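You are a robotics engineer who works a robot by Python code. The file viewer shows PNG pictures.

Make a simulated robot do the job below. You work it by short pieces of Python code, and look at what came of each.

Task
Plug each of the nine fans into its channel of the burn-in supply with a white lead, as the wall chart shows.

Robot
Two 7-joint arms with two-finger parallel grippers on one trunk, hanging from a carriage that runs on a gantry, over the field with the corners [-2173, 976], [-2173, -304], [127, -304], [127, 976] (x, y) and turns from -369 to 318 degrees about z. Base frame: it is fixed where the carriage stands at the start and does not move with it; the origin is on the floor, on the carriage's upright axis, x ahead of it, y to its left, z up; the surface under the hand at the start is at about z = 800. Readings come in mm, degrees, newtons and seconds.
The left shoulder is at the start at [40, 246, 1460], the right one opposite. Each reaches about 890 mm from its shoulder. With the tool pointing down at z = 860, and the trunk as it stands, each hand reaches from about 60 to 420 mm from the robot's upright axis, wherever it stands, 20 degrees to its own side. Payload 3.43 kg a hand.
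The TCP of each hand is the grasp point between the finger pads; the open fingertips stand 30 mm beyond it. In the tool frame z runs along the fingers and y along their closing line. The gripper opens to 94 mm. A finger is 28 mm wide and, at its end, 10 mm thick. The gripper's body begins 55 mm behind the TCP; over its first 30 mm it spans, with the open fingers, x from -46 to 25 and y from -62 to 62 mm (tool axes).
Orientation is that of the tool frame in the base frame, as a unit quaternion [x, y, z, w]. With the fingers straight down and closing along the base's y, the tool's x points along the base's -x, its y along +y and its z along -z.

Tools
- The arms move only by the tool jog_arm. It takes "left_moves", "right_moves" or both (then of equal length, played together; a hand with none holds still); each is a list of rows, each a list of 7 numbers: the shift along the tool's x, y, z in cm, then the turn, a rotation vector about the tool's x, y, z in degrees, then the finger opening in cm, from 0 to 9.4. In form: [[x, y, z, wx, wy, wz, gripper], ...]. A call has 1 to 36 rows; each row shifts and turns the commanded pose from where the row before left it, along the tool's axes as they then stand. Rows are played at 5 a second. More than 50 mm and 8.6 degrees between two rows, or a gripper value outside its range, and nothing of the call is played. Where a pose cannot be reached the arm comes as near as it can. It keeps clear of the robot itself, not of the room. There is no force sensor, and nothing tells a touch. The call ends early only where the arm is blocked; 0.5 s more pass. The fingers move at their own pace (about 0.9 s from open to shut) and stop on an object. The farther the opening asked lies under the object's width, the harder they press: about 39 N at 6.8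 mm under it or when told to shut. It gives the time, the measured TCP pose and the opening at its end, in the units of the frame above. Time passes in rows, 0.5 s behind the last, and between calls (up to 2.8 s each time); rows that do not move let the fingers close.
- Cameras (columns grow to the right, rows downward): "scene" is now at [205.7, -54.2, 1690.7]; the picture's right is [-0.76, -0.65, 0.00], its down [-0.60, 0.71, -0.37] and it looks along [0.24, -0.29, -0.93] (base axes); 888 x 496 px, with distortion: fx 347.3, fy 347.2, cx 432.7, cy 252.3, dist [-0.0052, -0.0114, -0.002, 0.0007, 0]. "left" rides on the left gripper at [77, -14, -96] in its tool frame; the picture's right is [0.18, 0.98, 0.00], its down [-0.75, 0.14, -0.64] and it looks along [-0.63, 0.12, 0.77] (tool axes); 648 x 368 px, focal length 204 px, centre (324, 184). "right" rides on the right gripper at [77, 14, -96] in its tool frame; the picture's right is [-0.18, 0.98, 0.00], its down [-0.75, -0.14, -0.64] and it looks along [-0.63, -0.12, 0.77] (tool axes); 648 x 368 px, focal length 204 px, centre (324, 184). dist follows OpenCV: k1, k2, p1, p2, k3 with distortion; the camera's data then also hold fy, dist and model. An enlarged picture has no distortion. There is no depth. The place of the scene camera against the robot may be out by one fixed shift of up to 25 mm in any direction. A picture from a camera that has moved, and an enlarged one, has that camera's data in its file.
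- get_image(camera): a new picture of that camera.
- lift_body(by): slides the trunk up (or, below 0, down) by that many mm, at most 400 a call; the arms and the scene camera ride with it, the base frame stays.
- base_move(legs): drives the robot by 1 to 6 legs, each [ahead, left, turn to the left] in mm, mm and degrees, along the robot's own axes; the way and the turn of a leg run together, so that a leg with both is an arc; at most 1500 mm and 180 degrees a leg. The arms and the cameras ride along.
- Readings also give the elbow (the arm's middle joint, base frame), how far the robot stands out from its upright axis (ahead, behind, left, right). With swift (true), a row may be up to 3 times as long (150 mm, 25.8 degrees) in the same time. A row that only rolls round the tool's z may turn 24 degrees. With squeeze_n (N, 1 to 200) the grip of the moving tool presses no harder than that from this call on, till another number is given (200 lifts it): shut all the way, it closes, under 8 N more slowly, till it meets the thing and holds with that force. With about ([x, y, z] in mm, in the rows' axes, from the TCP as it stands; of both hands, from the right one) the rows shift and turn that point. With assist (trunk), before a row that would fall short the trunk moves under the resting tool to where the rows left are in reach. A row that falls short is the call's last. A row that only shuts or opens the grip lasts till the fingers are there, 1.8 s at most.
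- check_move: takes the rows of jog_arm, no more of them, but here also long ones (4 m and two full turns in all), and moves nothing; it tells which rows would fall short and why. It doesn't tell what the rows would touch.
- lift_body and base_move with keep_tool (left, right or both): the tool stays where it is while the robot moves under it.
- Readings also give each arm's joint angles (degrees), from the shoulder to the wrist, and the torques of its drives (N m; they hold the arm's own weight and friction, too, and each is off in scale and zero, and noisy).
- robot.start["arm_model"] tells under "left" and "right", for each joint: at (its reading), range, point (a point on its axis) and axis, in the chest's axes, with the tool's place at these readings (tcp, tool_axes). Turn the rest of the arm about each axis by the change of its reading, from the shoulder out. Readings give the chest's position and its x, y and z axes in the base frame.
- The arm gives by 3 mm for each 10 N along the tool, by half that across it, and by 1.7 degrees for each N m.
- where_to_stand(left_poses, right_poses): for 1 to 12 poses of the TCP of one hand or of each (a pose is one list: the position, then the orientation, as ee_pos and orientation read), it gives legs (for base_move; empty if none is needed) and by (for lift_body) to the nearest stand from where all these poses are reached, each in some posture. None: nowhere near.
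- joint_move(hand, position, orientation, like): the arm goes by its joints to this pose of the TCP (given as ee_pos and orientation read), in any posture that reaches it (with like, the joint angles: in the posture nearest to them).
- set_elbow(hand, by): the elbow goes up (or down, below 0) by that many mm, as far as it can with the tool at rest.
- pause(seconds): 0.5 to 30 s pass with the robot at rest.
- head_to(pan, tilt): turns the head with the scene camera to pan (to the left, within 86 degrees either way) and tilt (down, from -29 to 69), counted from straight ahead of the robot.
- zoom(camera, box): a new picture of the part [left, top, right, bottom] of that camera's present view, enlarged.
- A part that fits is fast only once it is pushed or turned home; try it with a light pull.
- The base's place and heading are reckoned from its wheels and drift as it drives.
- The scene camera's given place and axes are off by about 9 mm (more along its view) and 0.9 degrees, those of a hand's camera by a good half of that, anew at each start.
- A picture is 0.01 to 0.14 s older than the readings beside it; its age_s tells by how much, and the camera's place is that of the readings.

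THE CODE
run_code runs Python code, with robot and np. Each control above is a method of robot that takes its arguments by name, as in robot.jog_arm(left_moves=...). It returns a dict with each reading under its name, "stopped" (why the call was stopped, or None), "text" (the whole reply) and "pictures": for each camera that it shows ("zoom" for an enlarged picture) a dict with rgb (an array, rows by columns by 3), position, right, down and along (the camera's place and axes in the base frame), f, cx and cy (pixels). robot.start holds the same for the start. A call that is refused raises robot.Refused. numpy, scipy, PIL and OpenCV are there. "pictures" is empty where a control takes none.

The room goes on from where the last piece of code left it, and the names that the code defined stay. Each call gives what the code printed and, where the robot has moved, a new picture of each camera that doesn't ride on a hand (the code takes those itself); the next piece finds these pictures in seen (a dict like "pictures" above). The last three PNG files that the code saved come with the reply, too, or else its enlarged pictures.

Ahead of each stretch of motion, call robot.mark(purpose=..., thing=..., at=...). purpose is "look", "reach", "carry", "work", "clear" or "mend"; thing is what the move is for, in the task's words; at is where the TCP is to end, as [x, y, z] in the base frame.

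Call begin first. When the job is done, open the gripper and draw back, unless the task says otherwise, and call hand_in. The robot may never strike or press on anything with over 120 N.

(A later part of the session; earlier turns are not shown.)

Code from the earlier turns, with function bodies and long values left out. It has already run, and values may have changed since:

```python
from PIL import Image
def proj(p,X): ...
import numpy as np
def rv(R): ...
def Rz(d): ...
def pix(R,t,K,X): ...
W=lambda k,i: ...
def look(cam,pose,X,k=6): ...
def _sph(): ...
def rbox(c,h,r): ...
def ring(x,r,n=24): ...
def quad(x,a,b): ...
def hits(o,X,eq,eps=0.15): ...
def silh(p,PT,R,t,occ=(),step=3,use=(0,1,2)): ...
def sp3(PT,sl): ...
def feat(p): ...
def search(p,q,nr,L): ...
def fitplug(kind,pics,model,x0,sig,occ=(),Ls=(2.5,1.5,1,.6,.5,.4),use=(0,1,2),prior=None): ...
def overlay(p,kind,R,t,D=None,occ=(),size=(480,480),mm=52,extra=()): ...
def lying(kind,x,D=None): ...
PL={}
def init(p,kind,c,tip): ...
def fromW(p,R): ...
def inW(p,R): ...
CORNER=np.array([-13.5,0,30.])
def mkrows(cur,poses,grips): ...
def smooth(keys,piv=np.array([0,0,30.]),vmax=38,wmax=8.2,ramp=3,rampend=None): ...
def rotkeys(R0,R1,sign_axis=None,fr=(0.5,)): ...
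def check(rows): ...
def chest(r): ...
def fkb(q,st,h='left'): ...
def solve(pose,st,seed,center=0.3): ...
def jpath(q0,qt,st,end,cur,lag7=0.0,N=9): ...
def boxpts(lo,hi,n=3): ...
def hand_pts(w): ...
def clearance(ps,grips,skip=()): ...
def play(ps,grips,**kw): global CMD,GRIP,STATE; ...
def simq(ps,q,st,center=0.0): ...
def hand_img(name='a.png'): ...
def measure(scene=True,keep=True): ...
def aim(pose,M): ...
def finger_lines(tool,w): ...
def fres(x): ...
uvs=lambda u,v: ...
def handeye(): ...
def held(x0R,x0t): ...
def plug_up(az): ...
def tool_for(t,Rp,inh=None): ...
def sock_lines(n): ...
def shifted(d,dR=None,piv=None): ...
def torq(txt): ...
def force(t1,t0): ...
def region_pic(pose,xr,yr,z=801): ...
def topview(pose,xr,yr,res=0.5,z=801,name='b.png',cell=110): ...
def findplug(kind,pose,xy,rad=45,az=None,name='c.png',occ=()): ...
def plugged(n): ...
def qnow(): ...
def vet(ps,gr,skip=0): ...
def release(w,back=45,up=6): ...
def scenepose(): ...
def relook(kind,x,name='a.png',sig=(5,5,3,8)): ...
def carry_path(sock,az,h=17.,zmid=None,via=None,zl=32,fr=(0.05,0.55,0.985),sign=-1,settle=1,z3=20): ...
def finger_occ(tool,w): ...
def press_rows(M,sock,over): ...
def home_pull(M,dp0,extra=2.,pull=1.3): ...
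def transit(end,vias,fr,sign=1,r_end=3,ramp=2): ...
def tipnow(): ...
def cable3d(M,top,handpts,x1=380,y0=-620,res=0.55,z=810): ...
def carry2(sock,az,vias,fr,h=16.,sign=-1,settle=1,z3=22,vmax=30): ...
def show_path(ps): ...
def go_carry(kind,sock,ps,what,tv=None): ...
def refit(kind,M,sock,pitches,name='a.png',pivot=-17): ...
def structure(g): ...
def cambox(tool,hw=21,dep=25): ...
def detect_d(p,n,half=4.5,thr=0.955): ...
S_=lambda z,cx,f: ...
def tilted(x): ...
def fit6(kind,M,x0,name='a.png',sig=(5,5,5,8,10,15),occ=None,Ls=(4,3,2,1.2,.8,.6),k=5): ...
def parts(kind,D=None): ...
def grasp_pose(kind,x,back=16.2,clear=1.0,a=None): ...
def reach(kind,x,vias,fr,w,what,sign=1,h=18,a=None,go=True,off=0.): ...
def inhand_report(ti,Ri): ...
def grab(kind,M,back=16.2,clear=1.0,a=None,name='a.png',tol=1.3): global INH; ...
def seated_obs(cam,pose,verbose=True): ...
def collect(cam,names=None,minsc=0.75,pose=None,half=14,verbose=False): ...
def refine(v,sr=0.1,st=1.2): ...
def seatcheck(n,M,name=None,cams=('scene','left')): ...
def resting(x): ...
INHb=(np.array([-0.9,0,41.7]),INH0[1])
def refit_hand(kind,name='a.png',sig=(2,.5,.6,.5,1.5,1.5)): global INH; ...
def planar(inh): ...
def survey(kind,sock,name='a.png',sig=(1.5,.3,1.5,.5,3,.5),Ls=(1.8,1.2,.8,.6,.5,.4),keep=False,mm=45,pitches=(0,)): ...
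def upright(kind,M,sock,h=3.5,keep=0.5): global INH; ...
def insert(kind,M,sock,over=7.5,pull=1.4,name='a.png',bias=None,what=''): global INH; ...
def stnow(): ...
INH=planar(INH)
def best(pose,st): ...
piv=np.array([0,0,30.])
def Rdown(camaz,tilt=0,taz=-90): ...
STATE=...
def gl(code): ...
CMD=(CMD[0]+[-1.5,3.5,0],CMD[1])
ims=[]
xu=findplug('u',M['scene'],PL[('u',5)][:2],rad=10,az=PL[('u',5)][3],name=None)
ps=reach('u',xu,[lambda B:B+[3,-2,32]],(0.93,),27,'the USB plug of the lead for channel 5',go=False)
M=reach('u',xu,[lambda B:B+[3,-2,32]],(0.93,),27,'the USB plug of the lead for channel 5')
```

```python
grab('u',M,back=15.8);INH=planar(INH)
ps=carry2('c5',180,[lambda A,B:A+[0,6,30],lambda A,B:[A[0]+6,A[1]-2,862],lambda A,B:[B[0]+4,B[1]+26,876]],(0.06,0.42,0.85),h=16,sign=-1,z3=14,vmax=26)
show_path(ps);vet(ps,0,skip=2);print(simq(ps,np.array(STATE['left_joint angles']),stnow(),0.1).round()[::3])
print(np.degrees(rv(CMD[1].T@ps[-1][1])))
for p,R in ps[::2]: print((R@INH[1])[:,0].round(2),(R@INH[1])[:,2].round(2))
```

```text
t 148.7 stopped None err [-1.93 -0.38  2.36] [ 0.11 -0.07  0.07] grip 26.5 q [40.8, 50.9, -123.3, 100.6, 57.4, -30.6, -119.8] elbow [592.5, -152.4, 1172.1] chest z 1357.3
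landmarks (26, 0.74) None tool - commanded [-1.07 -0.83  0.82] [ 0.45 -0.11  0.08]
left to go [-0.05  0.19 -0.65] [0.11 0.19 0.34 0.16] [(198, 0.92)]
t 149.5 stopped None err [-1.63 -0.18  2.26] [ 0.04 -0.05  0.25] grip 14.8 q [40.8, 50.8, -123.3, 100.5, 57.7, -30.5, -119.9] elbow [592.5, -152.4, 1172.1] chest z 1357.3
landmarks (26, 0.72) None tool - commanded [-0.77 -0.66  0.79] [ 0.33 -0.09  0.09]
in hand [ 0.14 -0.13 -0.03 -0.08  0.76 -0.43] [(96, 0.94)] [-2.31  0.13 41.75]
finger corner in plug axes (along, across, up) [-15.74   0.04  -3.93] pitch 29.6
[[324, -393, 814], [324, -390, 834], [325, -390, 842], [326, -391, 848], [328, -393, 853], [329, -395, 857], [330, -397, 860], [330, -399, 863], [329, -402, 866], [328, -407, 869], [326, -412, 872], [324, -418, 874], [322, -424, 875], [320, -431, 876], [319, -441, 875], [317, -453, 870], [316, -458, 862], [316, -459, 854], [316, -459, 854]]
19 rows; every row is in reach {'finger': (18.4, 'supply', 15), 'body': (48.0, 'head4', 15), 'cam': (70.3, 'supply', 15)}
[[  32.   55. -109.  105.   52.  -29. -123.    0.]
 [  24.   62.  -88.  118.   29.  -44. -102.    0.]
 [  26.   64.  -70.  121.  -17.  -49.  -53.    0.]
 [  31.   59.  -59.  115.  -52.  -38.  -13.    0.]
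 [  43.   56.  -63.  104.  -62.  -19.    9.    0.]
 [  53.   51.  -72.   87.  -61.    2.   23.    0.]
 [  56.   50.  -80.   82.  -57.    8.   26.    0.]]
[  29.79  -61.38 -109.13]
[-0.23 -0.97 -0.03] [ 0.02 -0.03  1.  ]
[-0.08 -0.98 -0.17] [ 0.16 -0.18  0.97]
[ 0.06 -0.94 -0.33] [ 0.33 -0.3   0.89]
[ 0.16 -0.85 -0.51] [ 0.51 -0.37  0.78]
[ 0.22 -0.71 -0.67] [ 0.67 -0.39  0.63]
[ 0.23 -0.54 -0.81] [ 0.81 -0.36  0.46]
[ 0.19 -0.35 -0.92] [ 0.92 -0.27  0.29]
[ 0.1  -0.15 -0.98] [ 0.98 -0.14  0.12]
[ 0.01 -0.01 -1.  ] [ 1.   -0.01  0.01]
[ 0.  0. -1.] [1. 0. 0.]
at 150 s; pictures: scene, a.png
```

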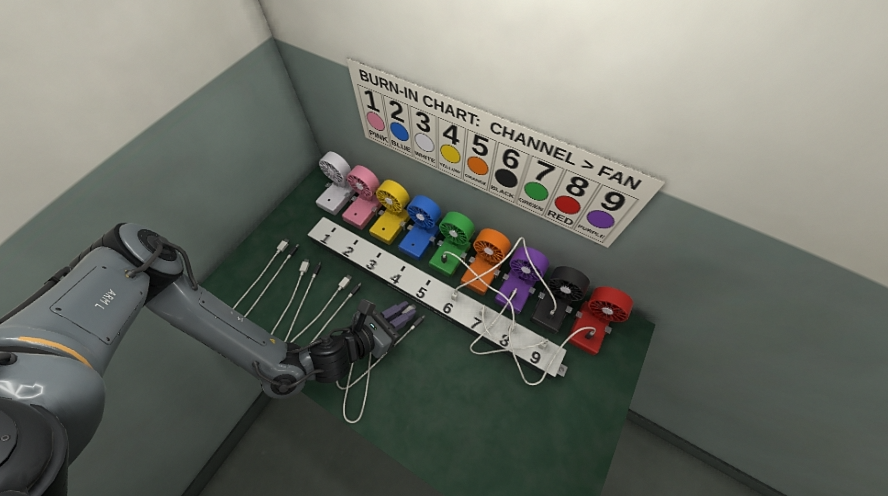

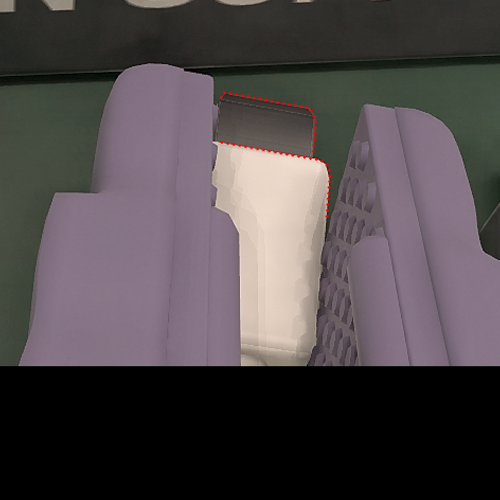

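```python
M=go_carry('u','c5',ps,'the USB plug to channel 5')
```

```text
t 153.6 stopped None err [-0.3   0.42  0.51] [-0.11 -0.18  0.03] grip 14.8 q [58.1, 49.9, -83.0, 82.3, -55.6, 8.8, 26.9] elbow [582.2, -222.1, 1234.7] chest z 1358.0
landmarks (9, 1.18) (28, 0.45) tool - commanded [ 0.12 -1.74 -0.73] [ 0.12 -0.42  0.02]
fit [ 0.43 -0.14 -0.71  0.05 -0.23 -0.3 ] [0.12 0.06 0.13 0.47 0.51 0.2 ] [(99, 0.7), (56, 0.62)]
tip - socket [-0.2  -1.88  5.36] face - socket [-0.31 -1.85 14.66] axis [  0.65  -0.17 -57.3 ] width dir [ 0.03 57.3  -0.17]
at 154 s; pictures: scene, a.png, b.png, c.png
```

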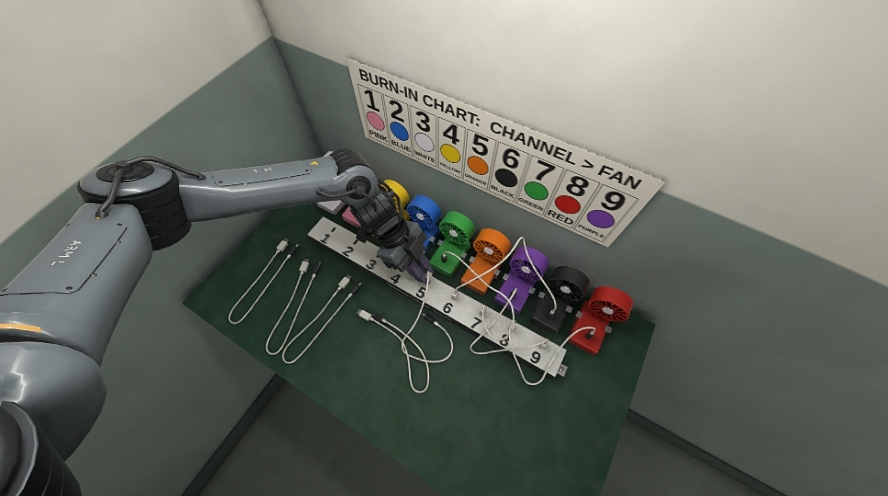

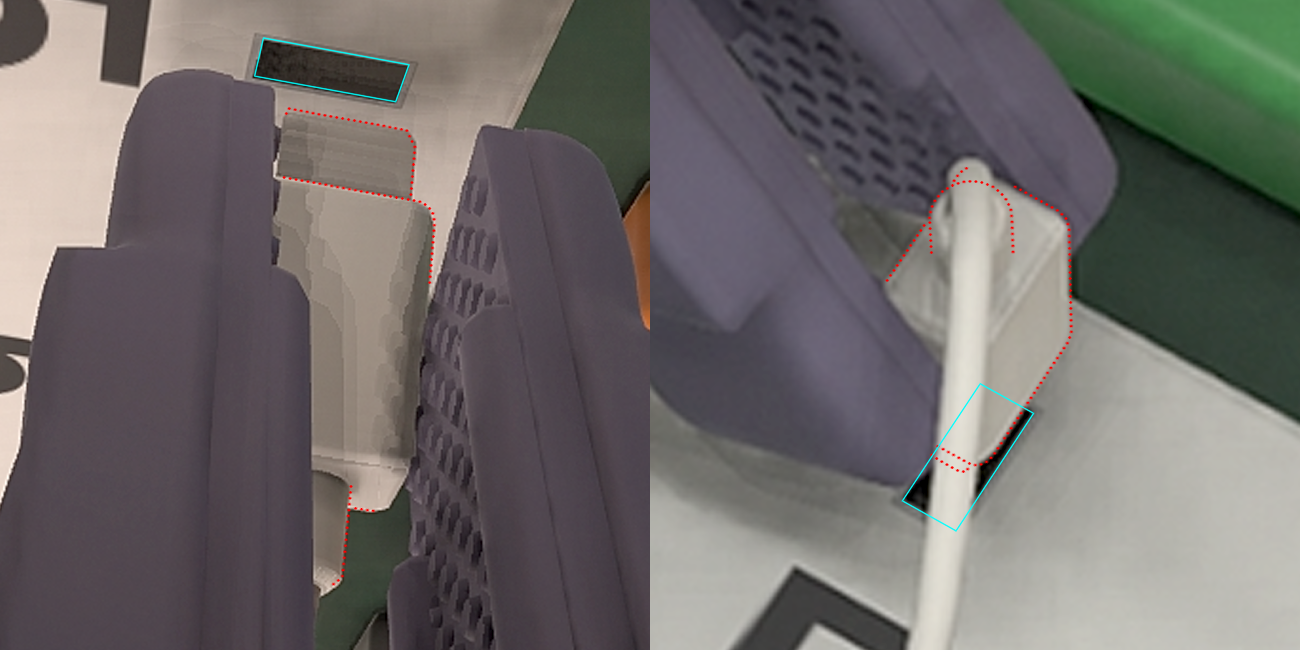

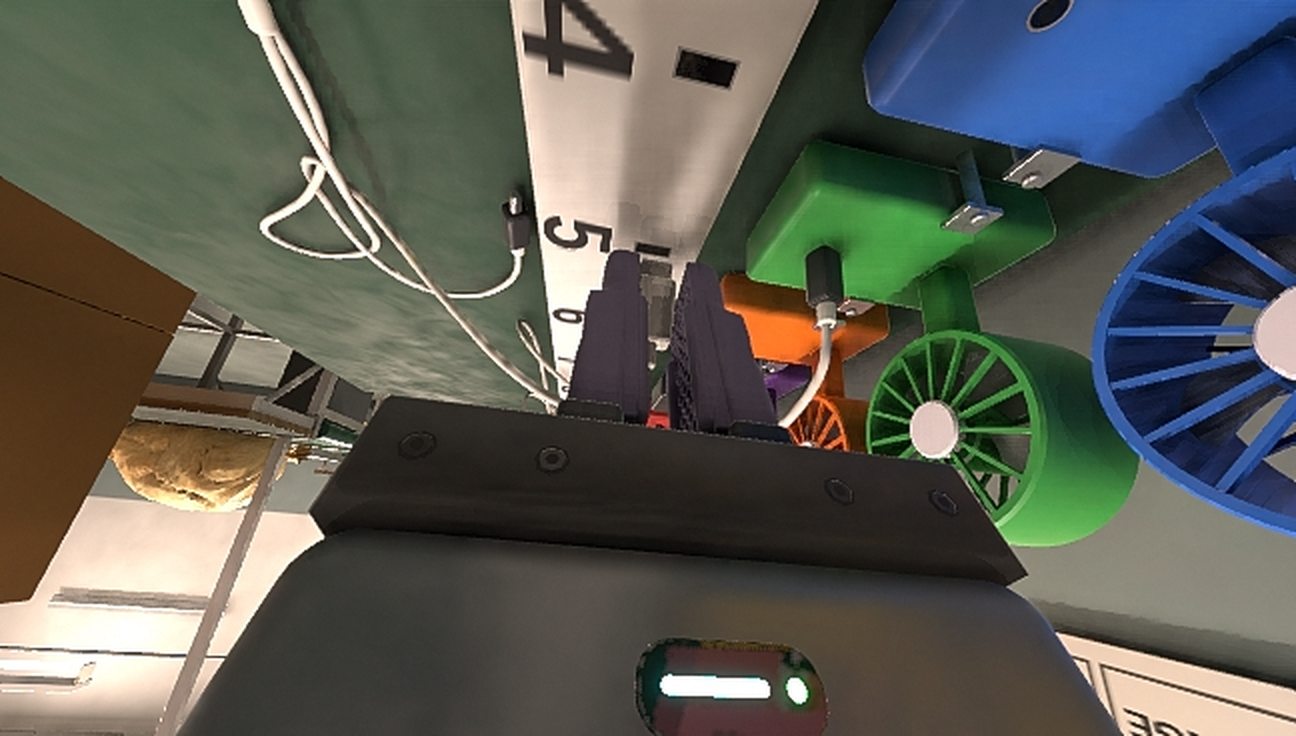

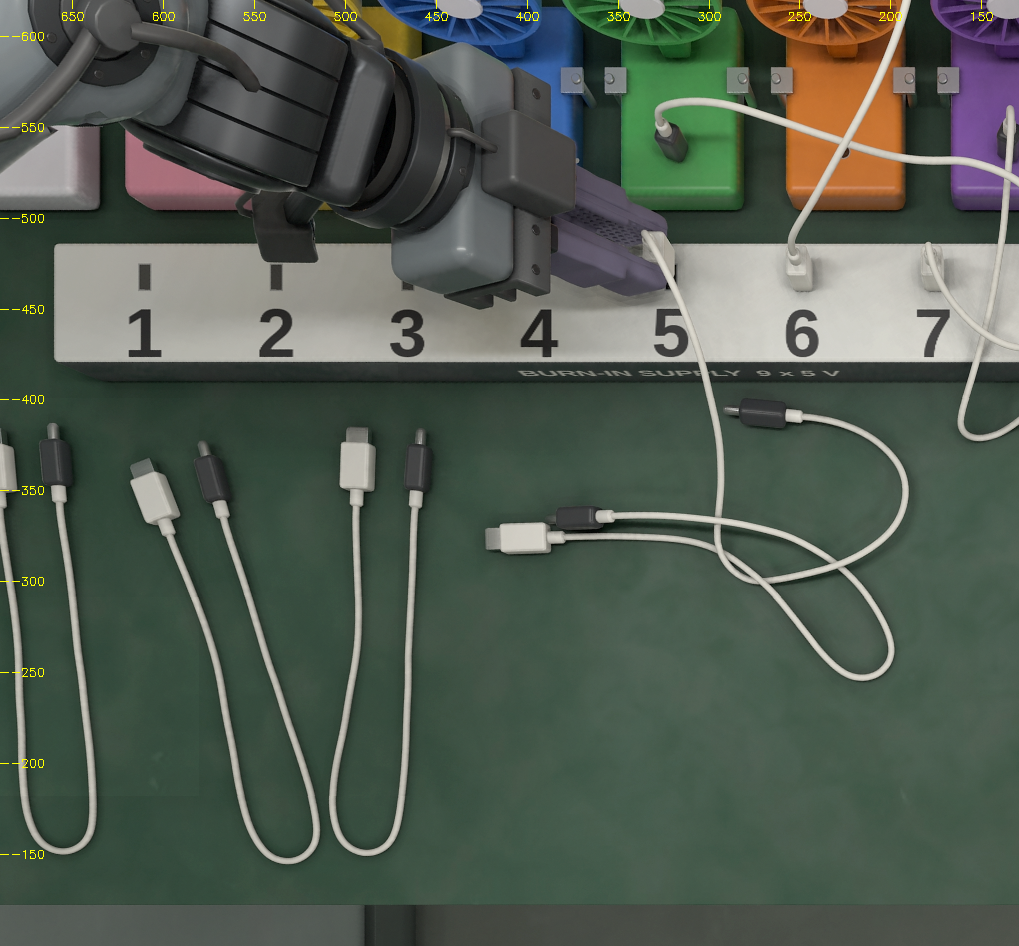

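```python
M=insert('u',M,'c5',over=7.5,what='USB plug into channel 5')
topview(M['scene'],(150,450),(-430,-220),0.25,name='c.png',z=802);hand_img('b.png')
```

```text
t 155.7 stopped None err [-1.    1.04 -1.04] [-0.08 -0.18  0.14] grip 14.8 q [56.8, 49.1, -83.2, 80.7, -54.5, 8.7, 25.8] elbow [581.0, -219.1, 1225.8] chest z 1357.6
force [ 0.5  -0.32  0.83]
landmarks (10, 1.59) (27, 0.42) tool - commanded [-0.18 -1.72 -2.29] [-0.02 -0.31  0.05]
fit [-0.21  0.16  0.36  0.03  0.02  0.06] [0.2  0.09 0.23 0.48 0.84 0.26] [(65, 0.85), (51, 0.49)]
tip - socket [-0.03  0.08 -9.2 ] face - socket [-0.11  0.12  0.1 ] axis [  0.53  -0.25 -57.3 ] width dir [ 0.03 57.3  -0.25]
give [-0.3   0.02 -1.56]
at 156 s; pictures: scene, a.png, c.png, b.png
```

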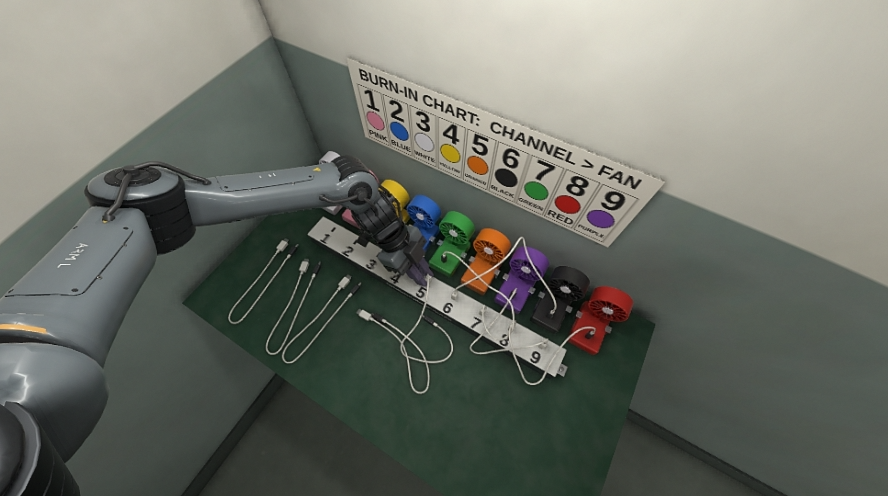

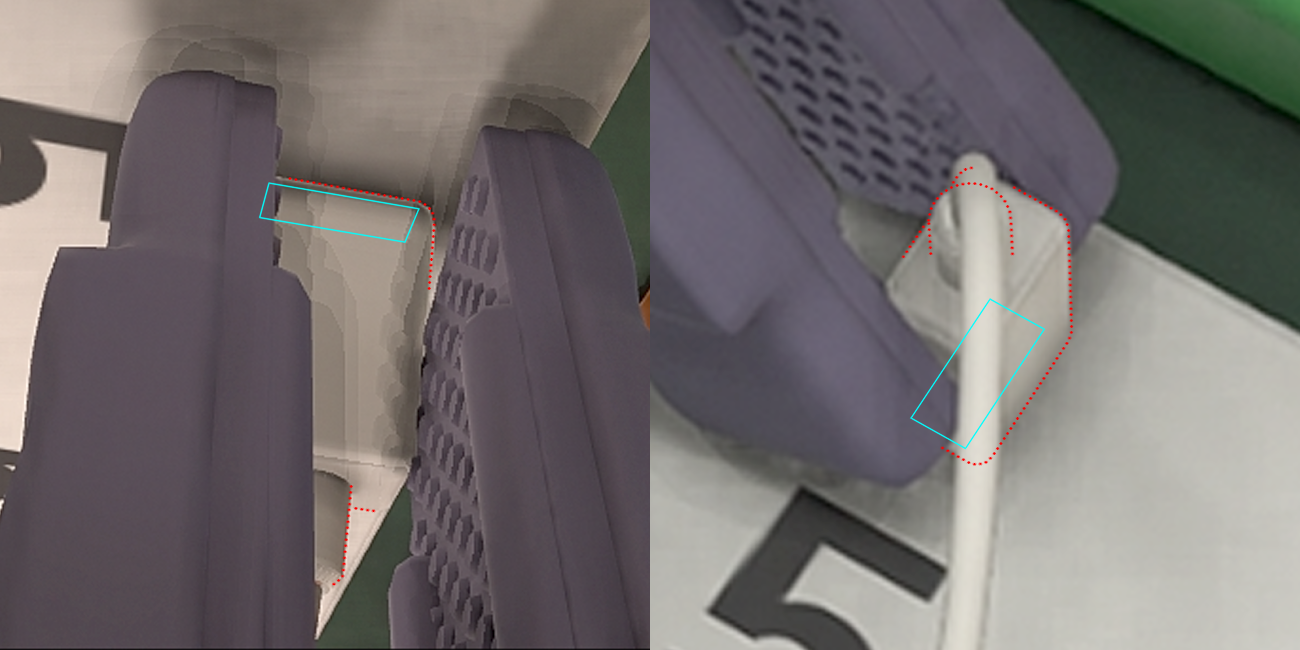

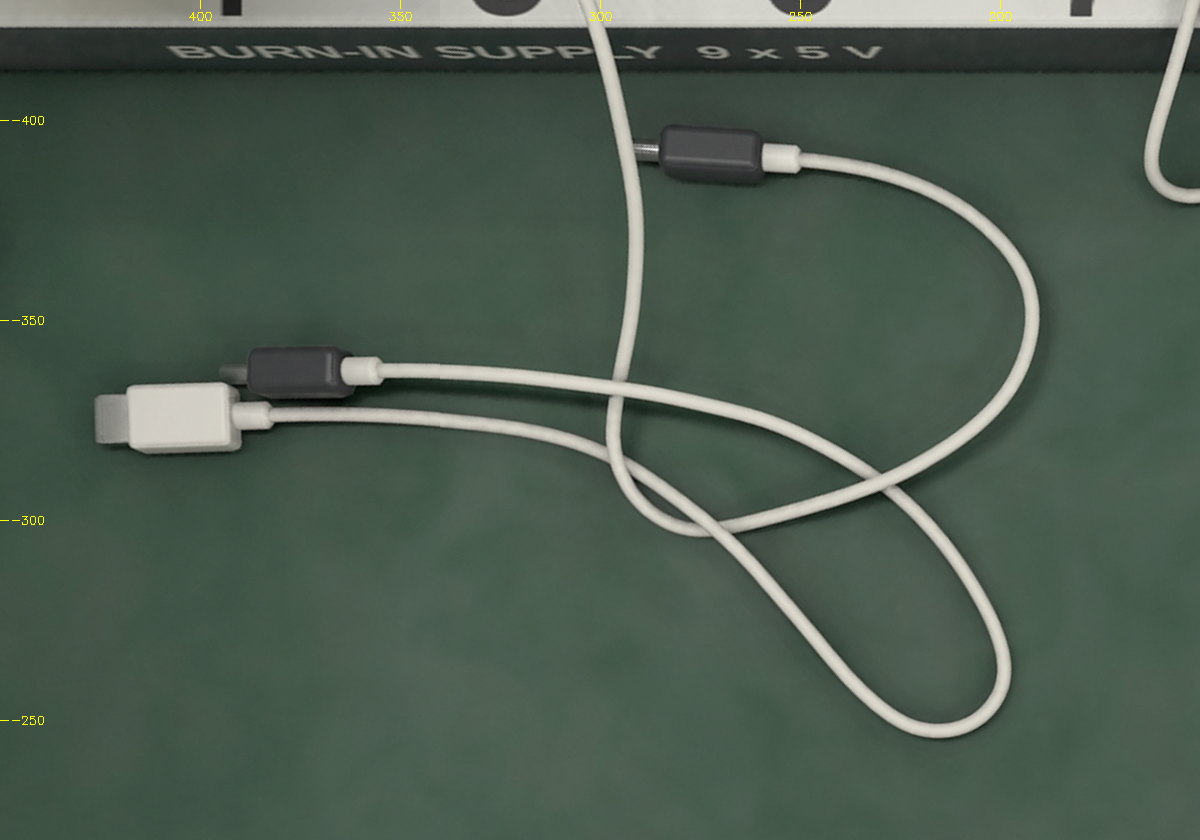

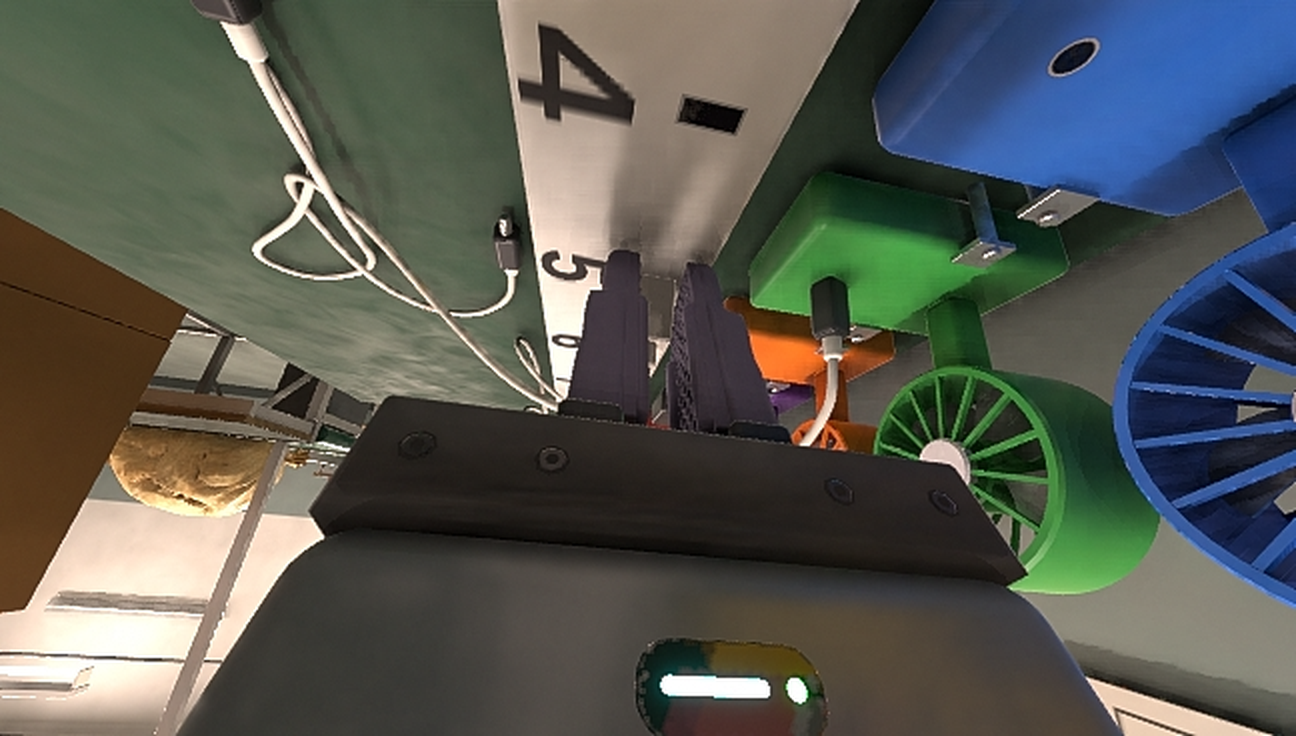

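```python
release(27,back=60);plugged('c5')
M=measure(keep=False);hand_img('b.png')
x4u=fit6('u',M,np.array([418,-326,800.5,0,3,0.]),name='a.png',sig=(4,4,3,6,8,10),k=6)
x4b=fit6('b',M,np.array([388,-337,801,0,15,0.]),name='c.png',sig=(4,4,3,6,8,15),k=6)
x5b=fit6('b',M,np.array([285,-392,801,-3,0,0.]),name=None,sig=(4,4,3,6,8,15),k=6)
```

```text
t 158.0 stopped None err [-1.25 -0.26  1.  ] [-0.08 -0.43  0.14] grip 26.7 q [60.7, 55.5, -80.3, 87.0, -60.5, 10.7, 27.5] elbow [605.9, -205.9, 1257.4] chest z 1357.9
landmarks (9, 1.2) (29, 0.35) tool - commanded [ 0.14 -1.42 -1.14] [-0.01 -0.35  0.03]
fit6 [ 417.32 -325.4   800.44    1.75   -0.76    0.87] [1.   0.46 2.69 0.55 2.14 2.46] [(109, 0.88)]
fit6 [ 386.58 -336.83  800.83   -1.23   13.17    2.06] [1.01 0.53 2.84 0.58 1.97 3.12] [(90, 0.91)]
fit6 [ 284.64 -392.12  801.32   -3.2     0.14   -0.62] [0.18 0.07 0.22 0.23 0.49 1.68] [(96, 0.78), (162, 0.74)]
at 158 s; pictures: scene, b.png, a.png, c.png
```

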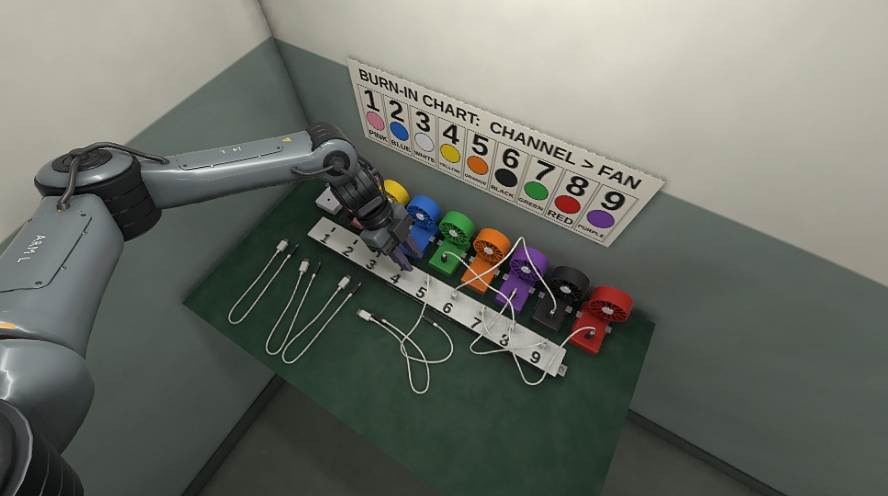

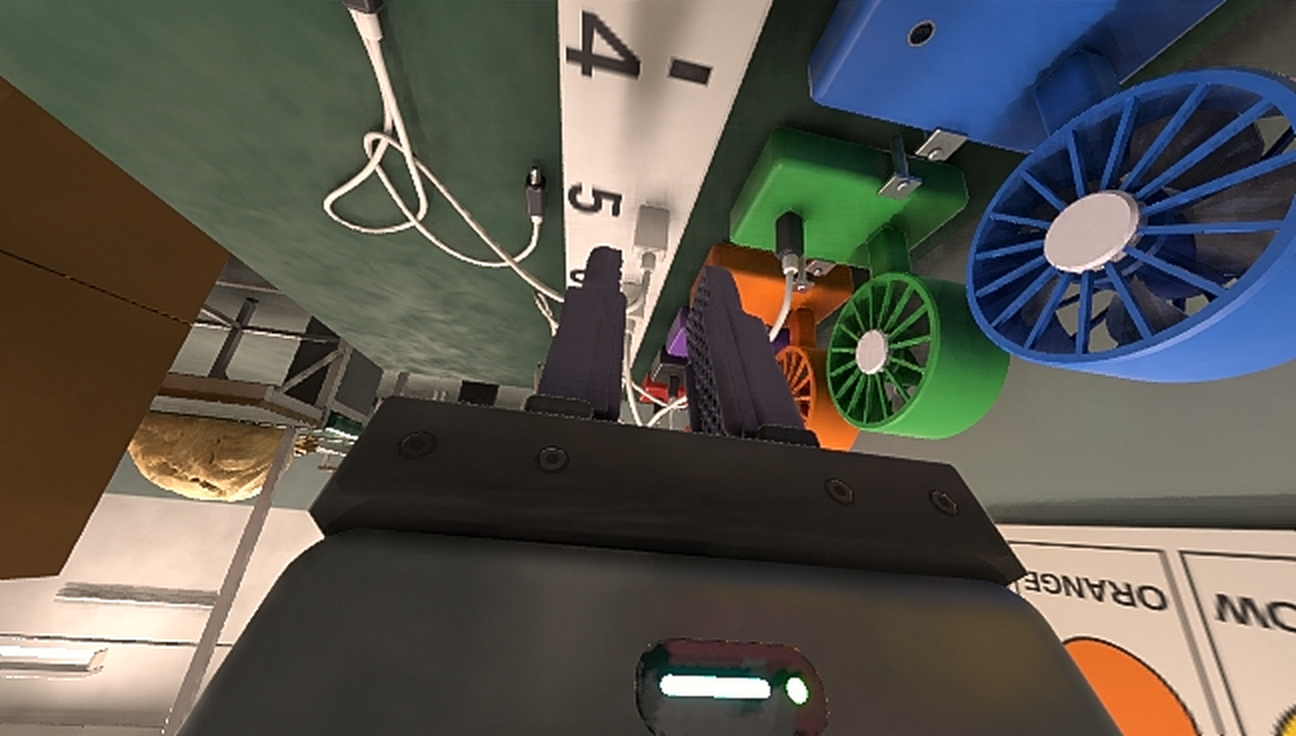

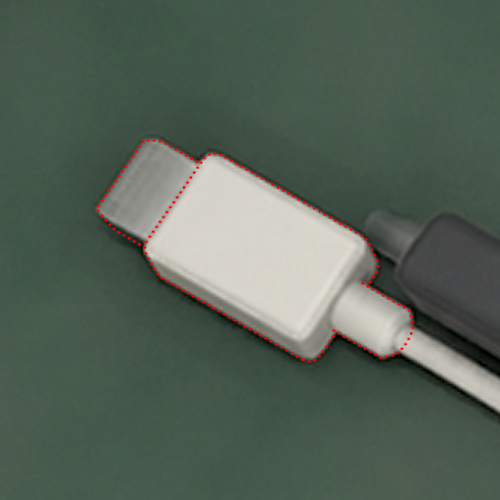

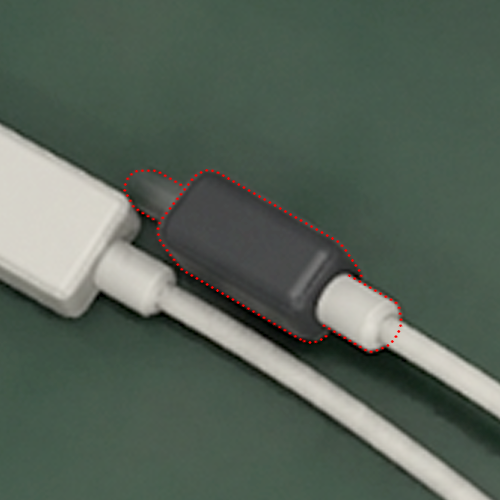

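```python
Rp,tp,_=tilted(x4b*[1,1,1,1,1,0]);inh_=(INHb[0]+[-1.0,0,0.6],INHb[1]);inhand_report(*inh_)
g4=tool_for(tp,Rp,inh_);print(g4[0],g4[1][:,2])
hov=fromW(g4[0]-g4[1][:,2]*14+[0,0,18],g4[1]);B=hov[0]+hov[1]@piv;print(B)
ps=transit(hov,[[366,-400,905],B+[-4,-6,30]],(0.3,0.9),sign=1);print(np.degrees(rv(CMD[1].T@hov[1])))
Rs=rotkeys(CMD[1],hov[1],None,(0.3,0.9))
ps=smooth([CMD]+[(np.array(X,float)-R@piv,R) for X,R in zip([[366,-400,905],B+[-4,-6,30]],Rs)]+[hov],piv=piv,vmax=36,wmax=8.4,ramp=2,rampend=3)+[hov]
p2=ps+smooth([hov,fromW(*g4)],vmax=12,ramp=1,rampend=2)
vet(p2,20);print(simq(p2,np.array(STATE['left_joint angles']),stnow(),0.1).round()[::2])
print(best(fromW(*g4),stnow())[:3])
```

```text
finger corner in plug axes (along, across, up) [-16.45   0.    -3.9 ] pitch 30.0
[ 357.04 -336.19  831.15] [ 0.73 -0.02 -0.68]
[ 369.76 -335.96  840.85]
[-0.2  76.43  1.31]
15 rows; every row is in reach {'finger': (6.0, 'table', 14), 'body': (17.4, 'supply', 14), 'cam': (116.4, 'plug_c5', 14)}
[[  63.   56.  -83.   91.  -61.    7.   30.    0.]
 [  69.   56.  -91.  103.  -67.   -9.   43.    0.]
 [  80.   46. -107.  108.  -75.  -18.   61.    0.]
 [  88.   27. -126.  106.  -78.  -17.   81.    0.]
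 [  86.    7. -138.   98.  -82.   -9.   94.    0.]
 [  80.   -1. -143.   87.  -84.   -7.   95.    0.]
 [  78.   -0. -143.   85.  -84.   -9.   93.    0.]
 [  75.    1. -142.   82.  -84.  -11.   91.    1.]]
(np.float64(0.0), array([  74.89,    0.69, -142.26,   81.74,  -84.  ,  -10.92,   91.47]), np.float64(0.03478282765555386))
at 158 s; pictures: scene
```

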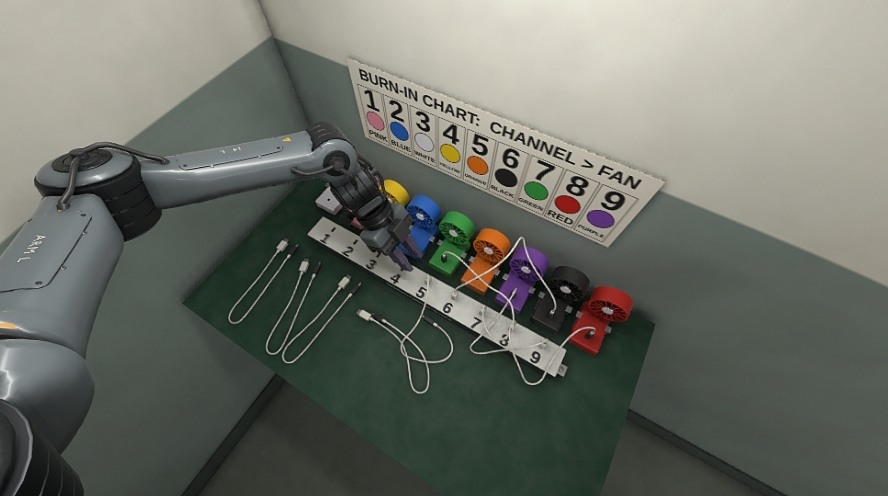

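```python
def inh_for(a,back,up):
    s,c=np.sin(np.radians(a)),np.cos(np.radians(a));R=np.array([[s,0,c],[0,-1,0],[c,0,-s]]);return CORNER-R@[-back,0,up],R
def path_to(gW,vias,fr,back=8,up=16,sign=None,vmax=36):
    hov=fromW(gW[0]-gW[1][:,2]*back+[0,0,up],gW[1]);pv=np.array([0,0,30.]);B=hov[0]+hov[1]@pv
    Rs=rotkeys(CMD[1],hov[1],None if sign is None else np.array([0,0,sign*1.]),fr)
    return smooth([CMD]+[(np.array(X(B) if callable(X) else X,float)-R@pv,R) for X,R in zip(vias,Rs)]+[hov],piv=pv,vmax=vmax,wmax=8.4,ramp=2,rampend=3)+[hov]
xu=np.array([417.3,-325.4,800.3,1.75])
for a in(30,34,38,42):
    back=27.5*np.sin(np.radians(a))+1.4
    gW=tool_for(xu[:3],Rz(xu[3]),inh_for(a,back,-3.0))
    ps=path_to(gW,[[376,-400,905],lambda B:B+[-2,-6,30]],(0.3,0.9));p2=ps+smooth([ps[-1],fromW(*gW)],vmax=12,ramp=1,rampend=2)
    print(a,round(back,1),end=' ');vet(p2,24);print(simq(p2,np.array(STATE['left_joint angles']),stnow(),0.1).round()[-1])
p=look('scene',M['scene'],np.array([390,-330,802.]),6);Image.fromarray(p['rgb']).save('a.png')
cable3d(M,[(308,300),(312,330),(320,400),(324,450),(325,520),(322,560)],[(560,295),(520,262),(480,222),(440,178),(410,150)],x1=470,y0=-620)
```

```text
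30 15.2 17 rows; left hand would fall short: row 12 (row 12: joint 3, 5 at its end (1 is at the shoulder); short by 19.0 mm and 7.0 degrees; the last pose is in reach with the trunk moved by 100.0 mm; with assist the robot looks for a place from which the rows are in reach) {'finger': (2.5, 'table', 16), 'body': (16.9, 'table', 16), 'cam': (107.7, 'table', 16)}
[  69.   -7. -147.   69.  -84.   -3.   92.  100.]
34 16.8 16 rows; left hand would fall short: row 11 (row 11: joint 3, 5 at its end (1 is at the shoulder); short by 10.0 mm and 3.0 degrees; the last pose is in reach with the trunk moved by 50.0 mm; with assist the robot looks for a place from which the rows are in reach) {'finger': (2.5, 'table', 15), 'body': (22.7, 'supply', 15), 'cam': (112.9, 'supply', 15)}
[  71.   -4. -147.   74.  -84.   -5.   93.   52.]
38 18.3 16 rows; every row is in reach {'finger': (2.5, 'table', 15), 'body': (23.1, 'supply', 15), 'cam': (115.5, 'head3', 0)}
[  73.   -1. -147.   79.  -84.   -7.   94.    5.]
42 19.8 15 rows; every row is in reach {'finger': (2.5, 'table', 14), 'body': (23.4, 'supply', 13), 'cam': (116.7, 'head3', 0)}
[  74.    4. -143.   82.  -84.  -12.   93.    1.]
(560, 295) [[285.0, -418.0, 873.0]]
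(520, 262) [[285.0, -394.0, 857.0]]
(480, 222) [[286.0, -370.0, 838.0]]
(440, 178) [[290.0, -345.0, 817.0]]
(410, 150) [[293.0, -327.0, 805.0]]
at 158 s; pictures: scene, a.png
```

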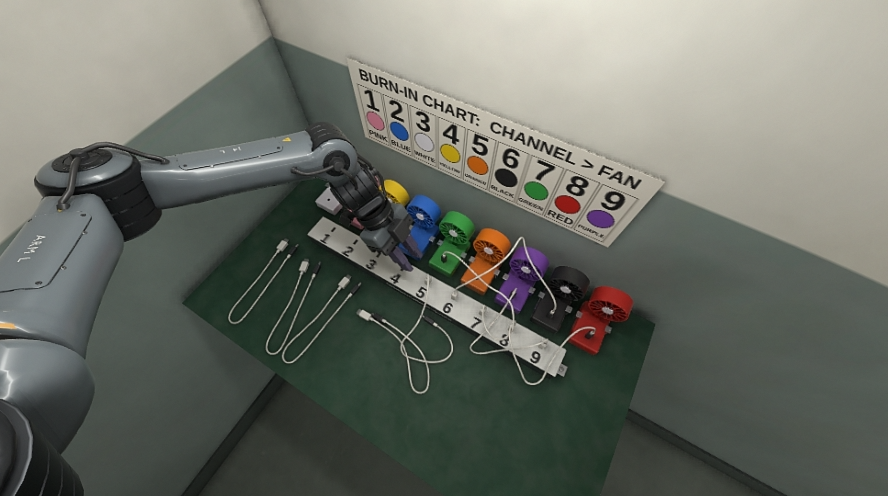

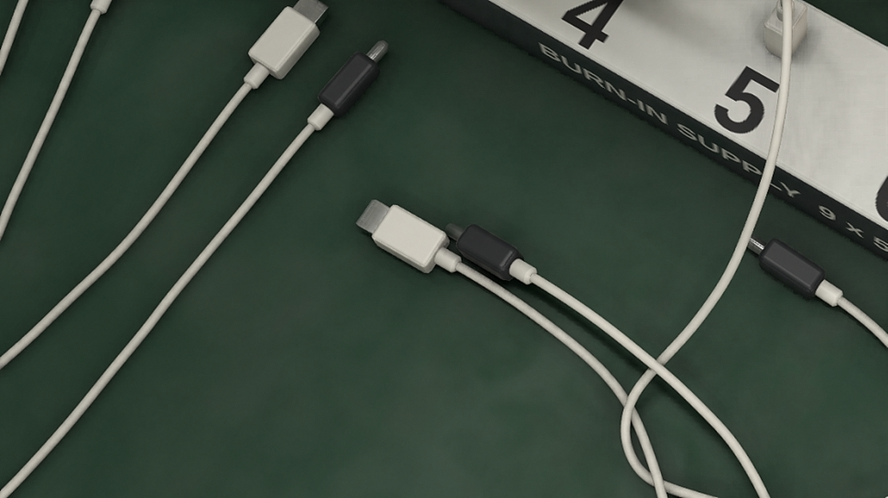

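```python
IN4=inh_for(40,18.8,-3.1);gW=tool_for(xu[:3],Rz(xu[3]),IN4)
ps=path_to(gW,[[376,-400,905],lambda B:B+[-2,-6,30]],(0.3,0.9),back=0,up=16)
if vet(ps,22):
    robot.mark(purpose='reach',thing='the USB plug of the lead for channel 4',at=fromW(*gW)[0].tolist());play(ps,22)
    M=relook('u',xu);x4b=fit6('b',M,x4b,name='c.png',sig=(2,2,1,3,4,6),Ls=(2,1.2,.8,.6));hand_img('b.png')
```

```text
13 rows; every row is in reach {'finger': (18.4, 'table', 12), 'body': (24.7, 'supply', 11), 'cam': (115.5, 'head3', 0)}
t 161.1 stopped None err [-0.97  0.43  1.33] [ 0.27 -0.15  0.39] grip 21.7 q [76.9, 1.1, -146.1, 84.5, -83.6, -6.9, 95.1] elbow [333.3, -335.7, 1257.8] chest z 1358.8
landmarks (17, 1.06) (4, 0.23) tool - commanded [-2.32 -1.43  0.04] [ 0.32 -0.06  0.27]
hand camera [ 417.35 -325.38  800.73    1.71] [0.29 0.1  0.69 0.21] [(127, 0.96)] shift [ 0.05  0.02  0.43 -0.04]
fit6 [ 386.45 -337.02  800.9    -1.45   13.08    4.41] [0.19 0.13 0.72 0.33 1.41 1.64] [(21, 0.62), (135, 0.81)]
at 161 s; pictures: scene, a.png, c.png, b.png
```

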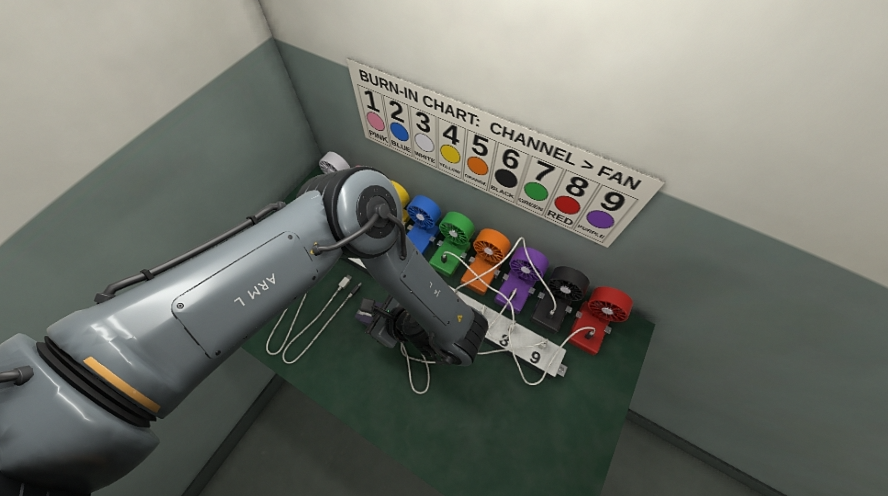

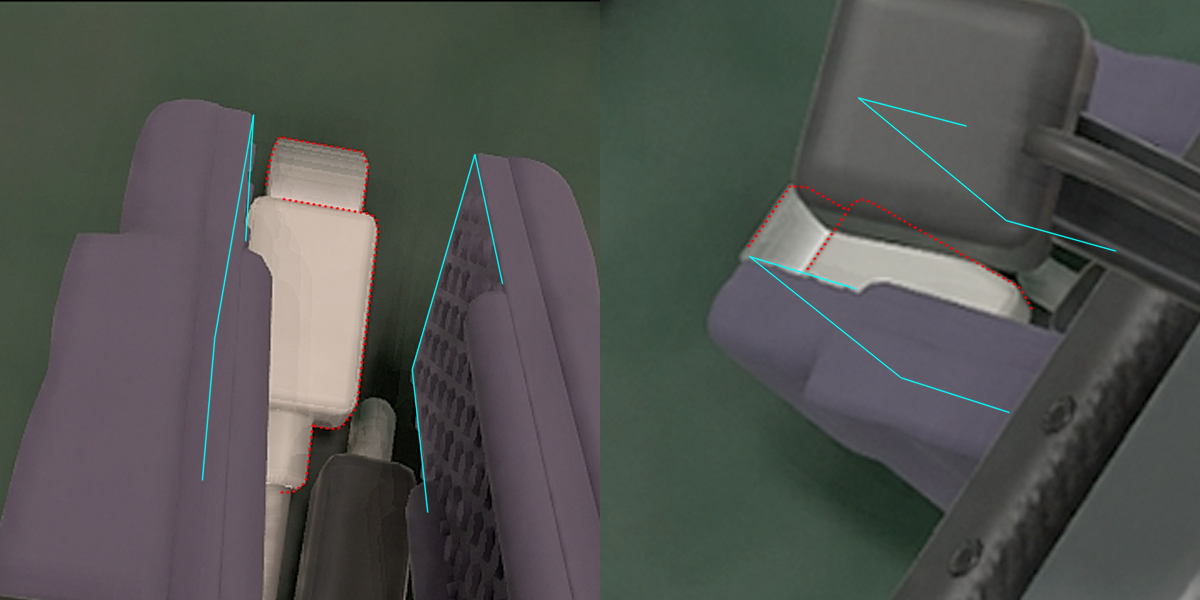

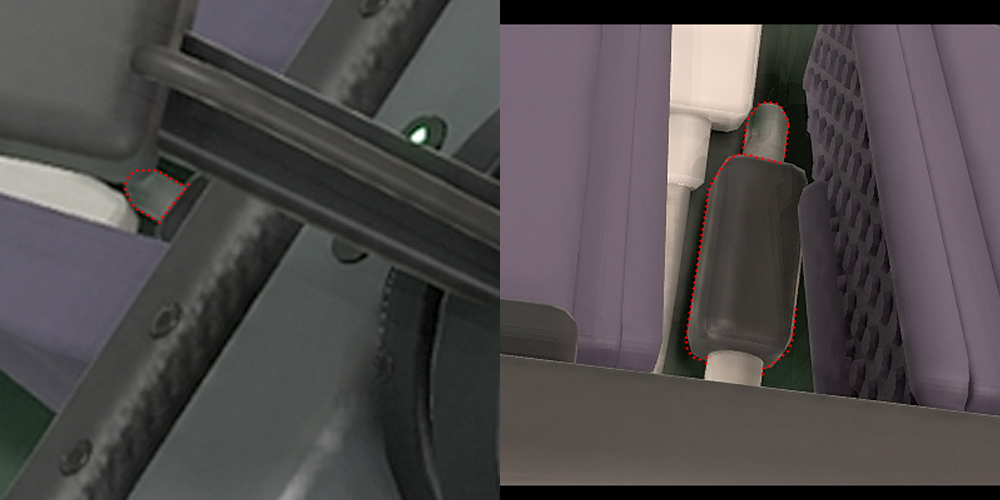

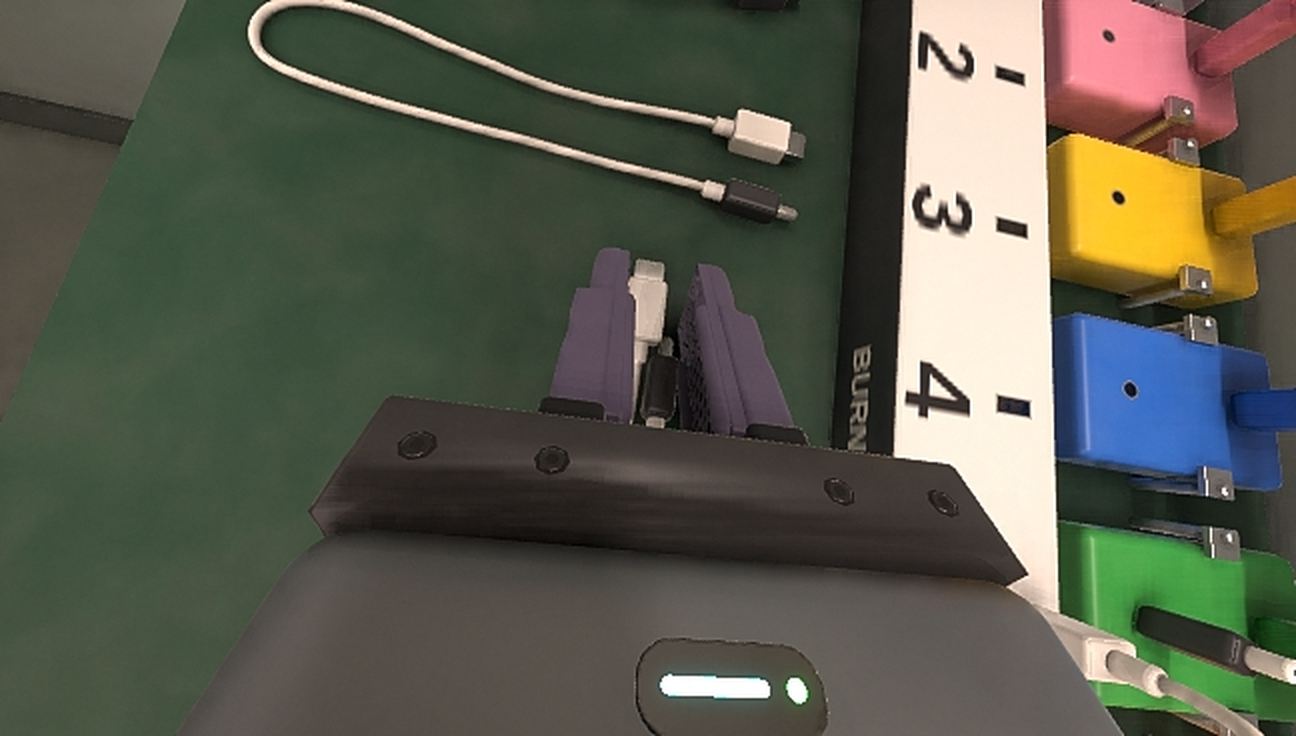

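```python
xh=M['x'].copy();xh[2]=800.45
gW=tool_for(xh[:3],Rz(xh[3]),inh_for(40,18.6,-3.0));tg=aim(gW,M);ps=smooth([CMD,tg],vmax=9,ramp=1,rampend=2)
if vet(ps,22):
    play(ps,22);M=measure(scene=False,keep=False);p,R=M['tool'];occ=finger_occ(M['tool'],GRIP+.8)
    p1=look('left',M['left'],xh[:3]-Rz(xh[3])[:,0]*16,4);x2,sd,info=fitplug('u',[p1],lambda x:lying('u',x),xh,[3,3,.6,3],occ=occ,Ls=(2.5,1.5,1,.6,.5,.4));print(x2,sd,info)
    inh=(R.T@(x2[:3]-p),R.T@Rz(x2[3]));print(inh[0]);inhand_report(*inh)
    Image.fromarray(overlay(p1,'u',*lying('u',x2),occ=occ,size=(700,700),mm=75,extra=finger_lines(M['tool'],GRIP+.8))).save('a.png')
```

```text
3 rows; every row is in reach {'finger': (2.5, 'table', 2), 'body': (24.2, 'supply', 0), 'cam': (119.4, 'supply', 2)}
t 162.0 stopped None err [ 0.56 -0.35  2.02] [ 0.06 -0.48  0.21] grip 21.7 q [74.5, 0.4, -147.2, 81.5, -82.8, -8.1, 94.6] elbow [330.4, -329.4, 1243.0] chest z 1358.9
landmarks (17, 1.23) None tool - commanded [-1.   -2.19  0.5 ] [ 0.11 -0.56  0.14]
[ 417.45 -325.42  800.51    1.66] [0.19 0.08 0.41 0.19] [(152, 0.82)]
[-0.68 -0.93 41.65]
finger corner in plug axes (along, across, up) [-17.15  -0.91  -2.47] pitch 39.5
at 162 s; pictures: scene, a.png
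```

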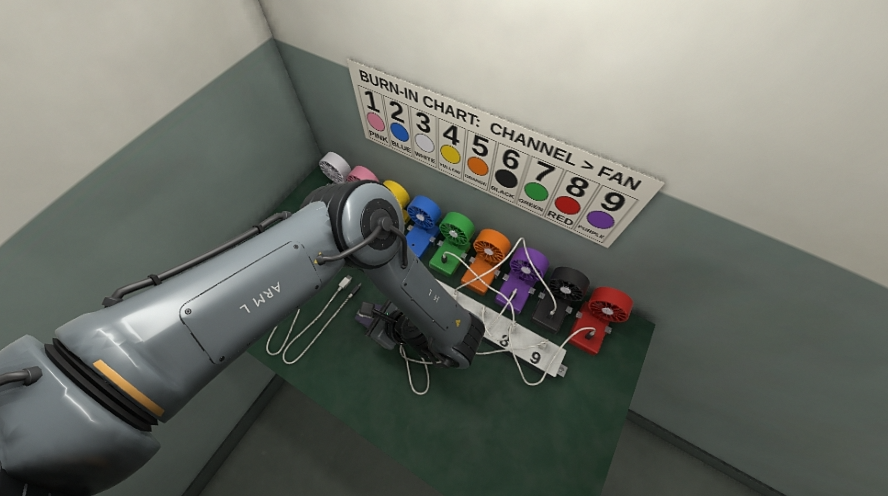

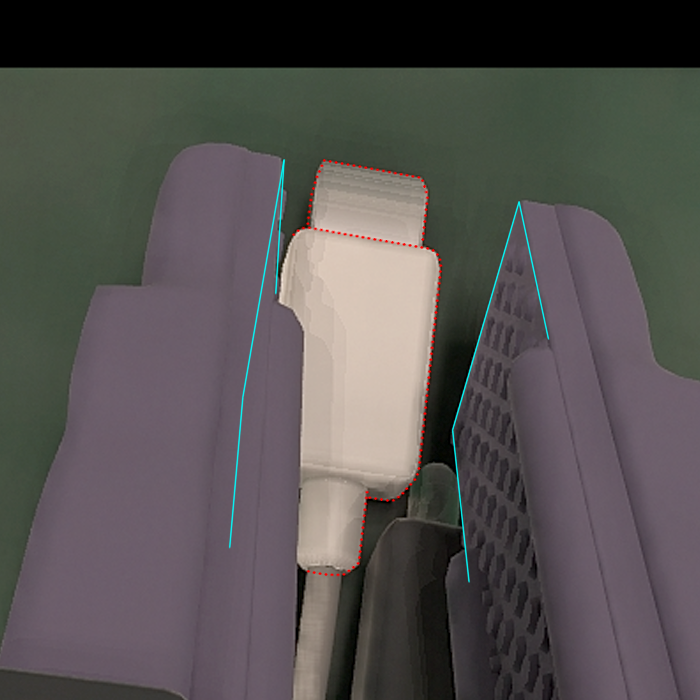

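```python
tg=shifted([-1.6,0.8,-0.7]);play([tg,tg],[22,0])
INH=planar(inh_for(39.5,18.5,-3.0));refit_hand('u');INH=planar(INH);hand_img('b.png')
```

```text
t 162.9 stopped None err [1.66 0.55 2.12] [ 0.01 -0.38  0.31] grip 14.9 q [74.6, 0.6, -147.0, 81.6, -82.6, -8.1, 94.5] elbow [332.0, -332.7, 1245.4] chest z 1358.8
landmarks (17, 1.31) None tool - commanded [-0.06 -3.26  0.97] [ 0.09 -0.26  0.2 ]
in hand [-0.97 -0.22  0.19  0.02 -0.31 -0.6 ] [(119, 0.71)] [ 0.11  0.22 41.5 ]
finger corner in plug axes (along, across, up) [-17.55   0.04  -3.09] pitch 39.8
at 163 s; pictures: scene, a.png, b.png
```

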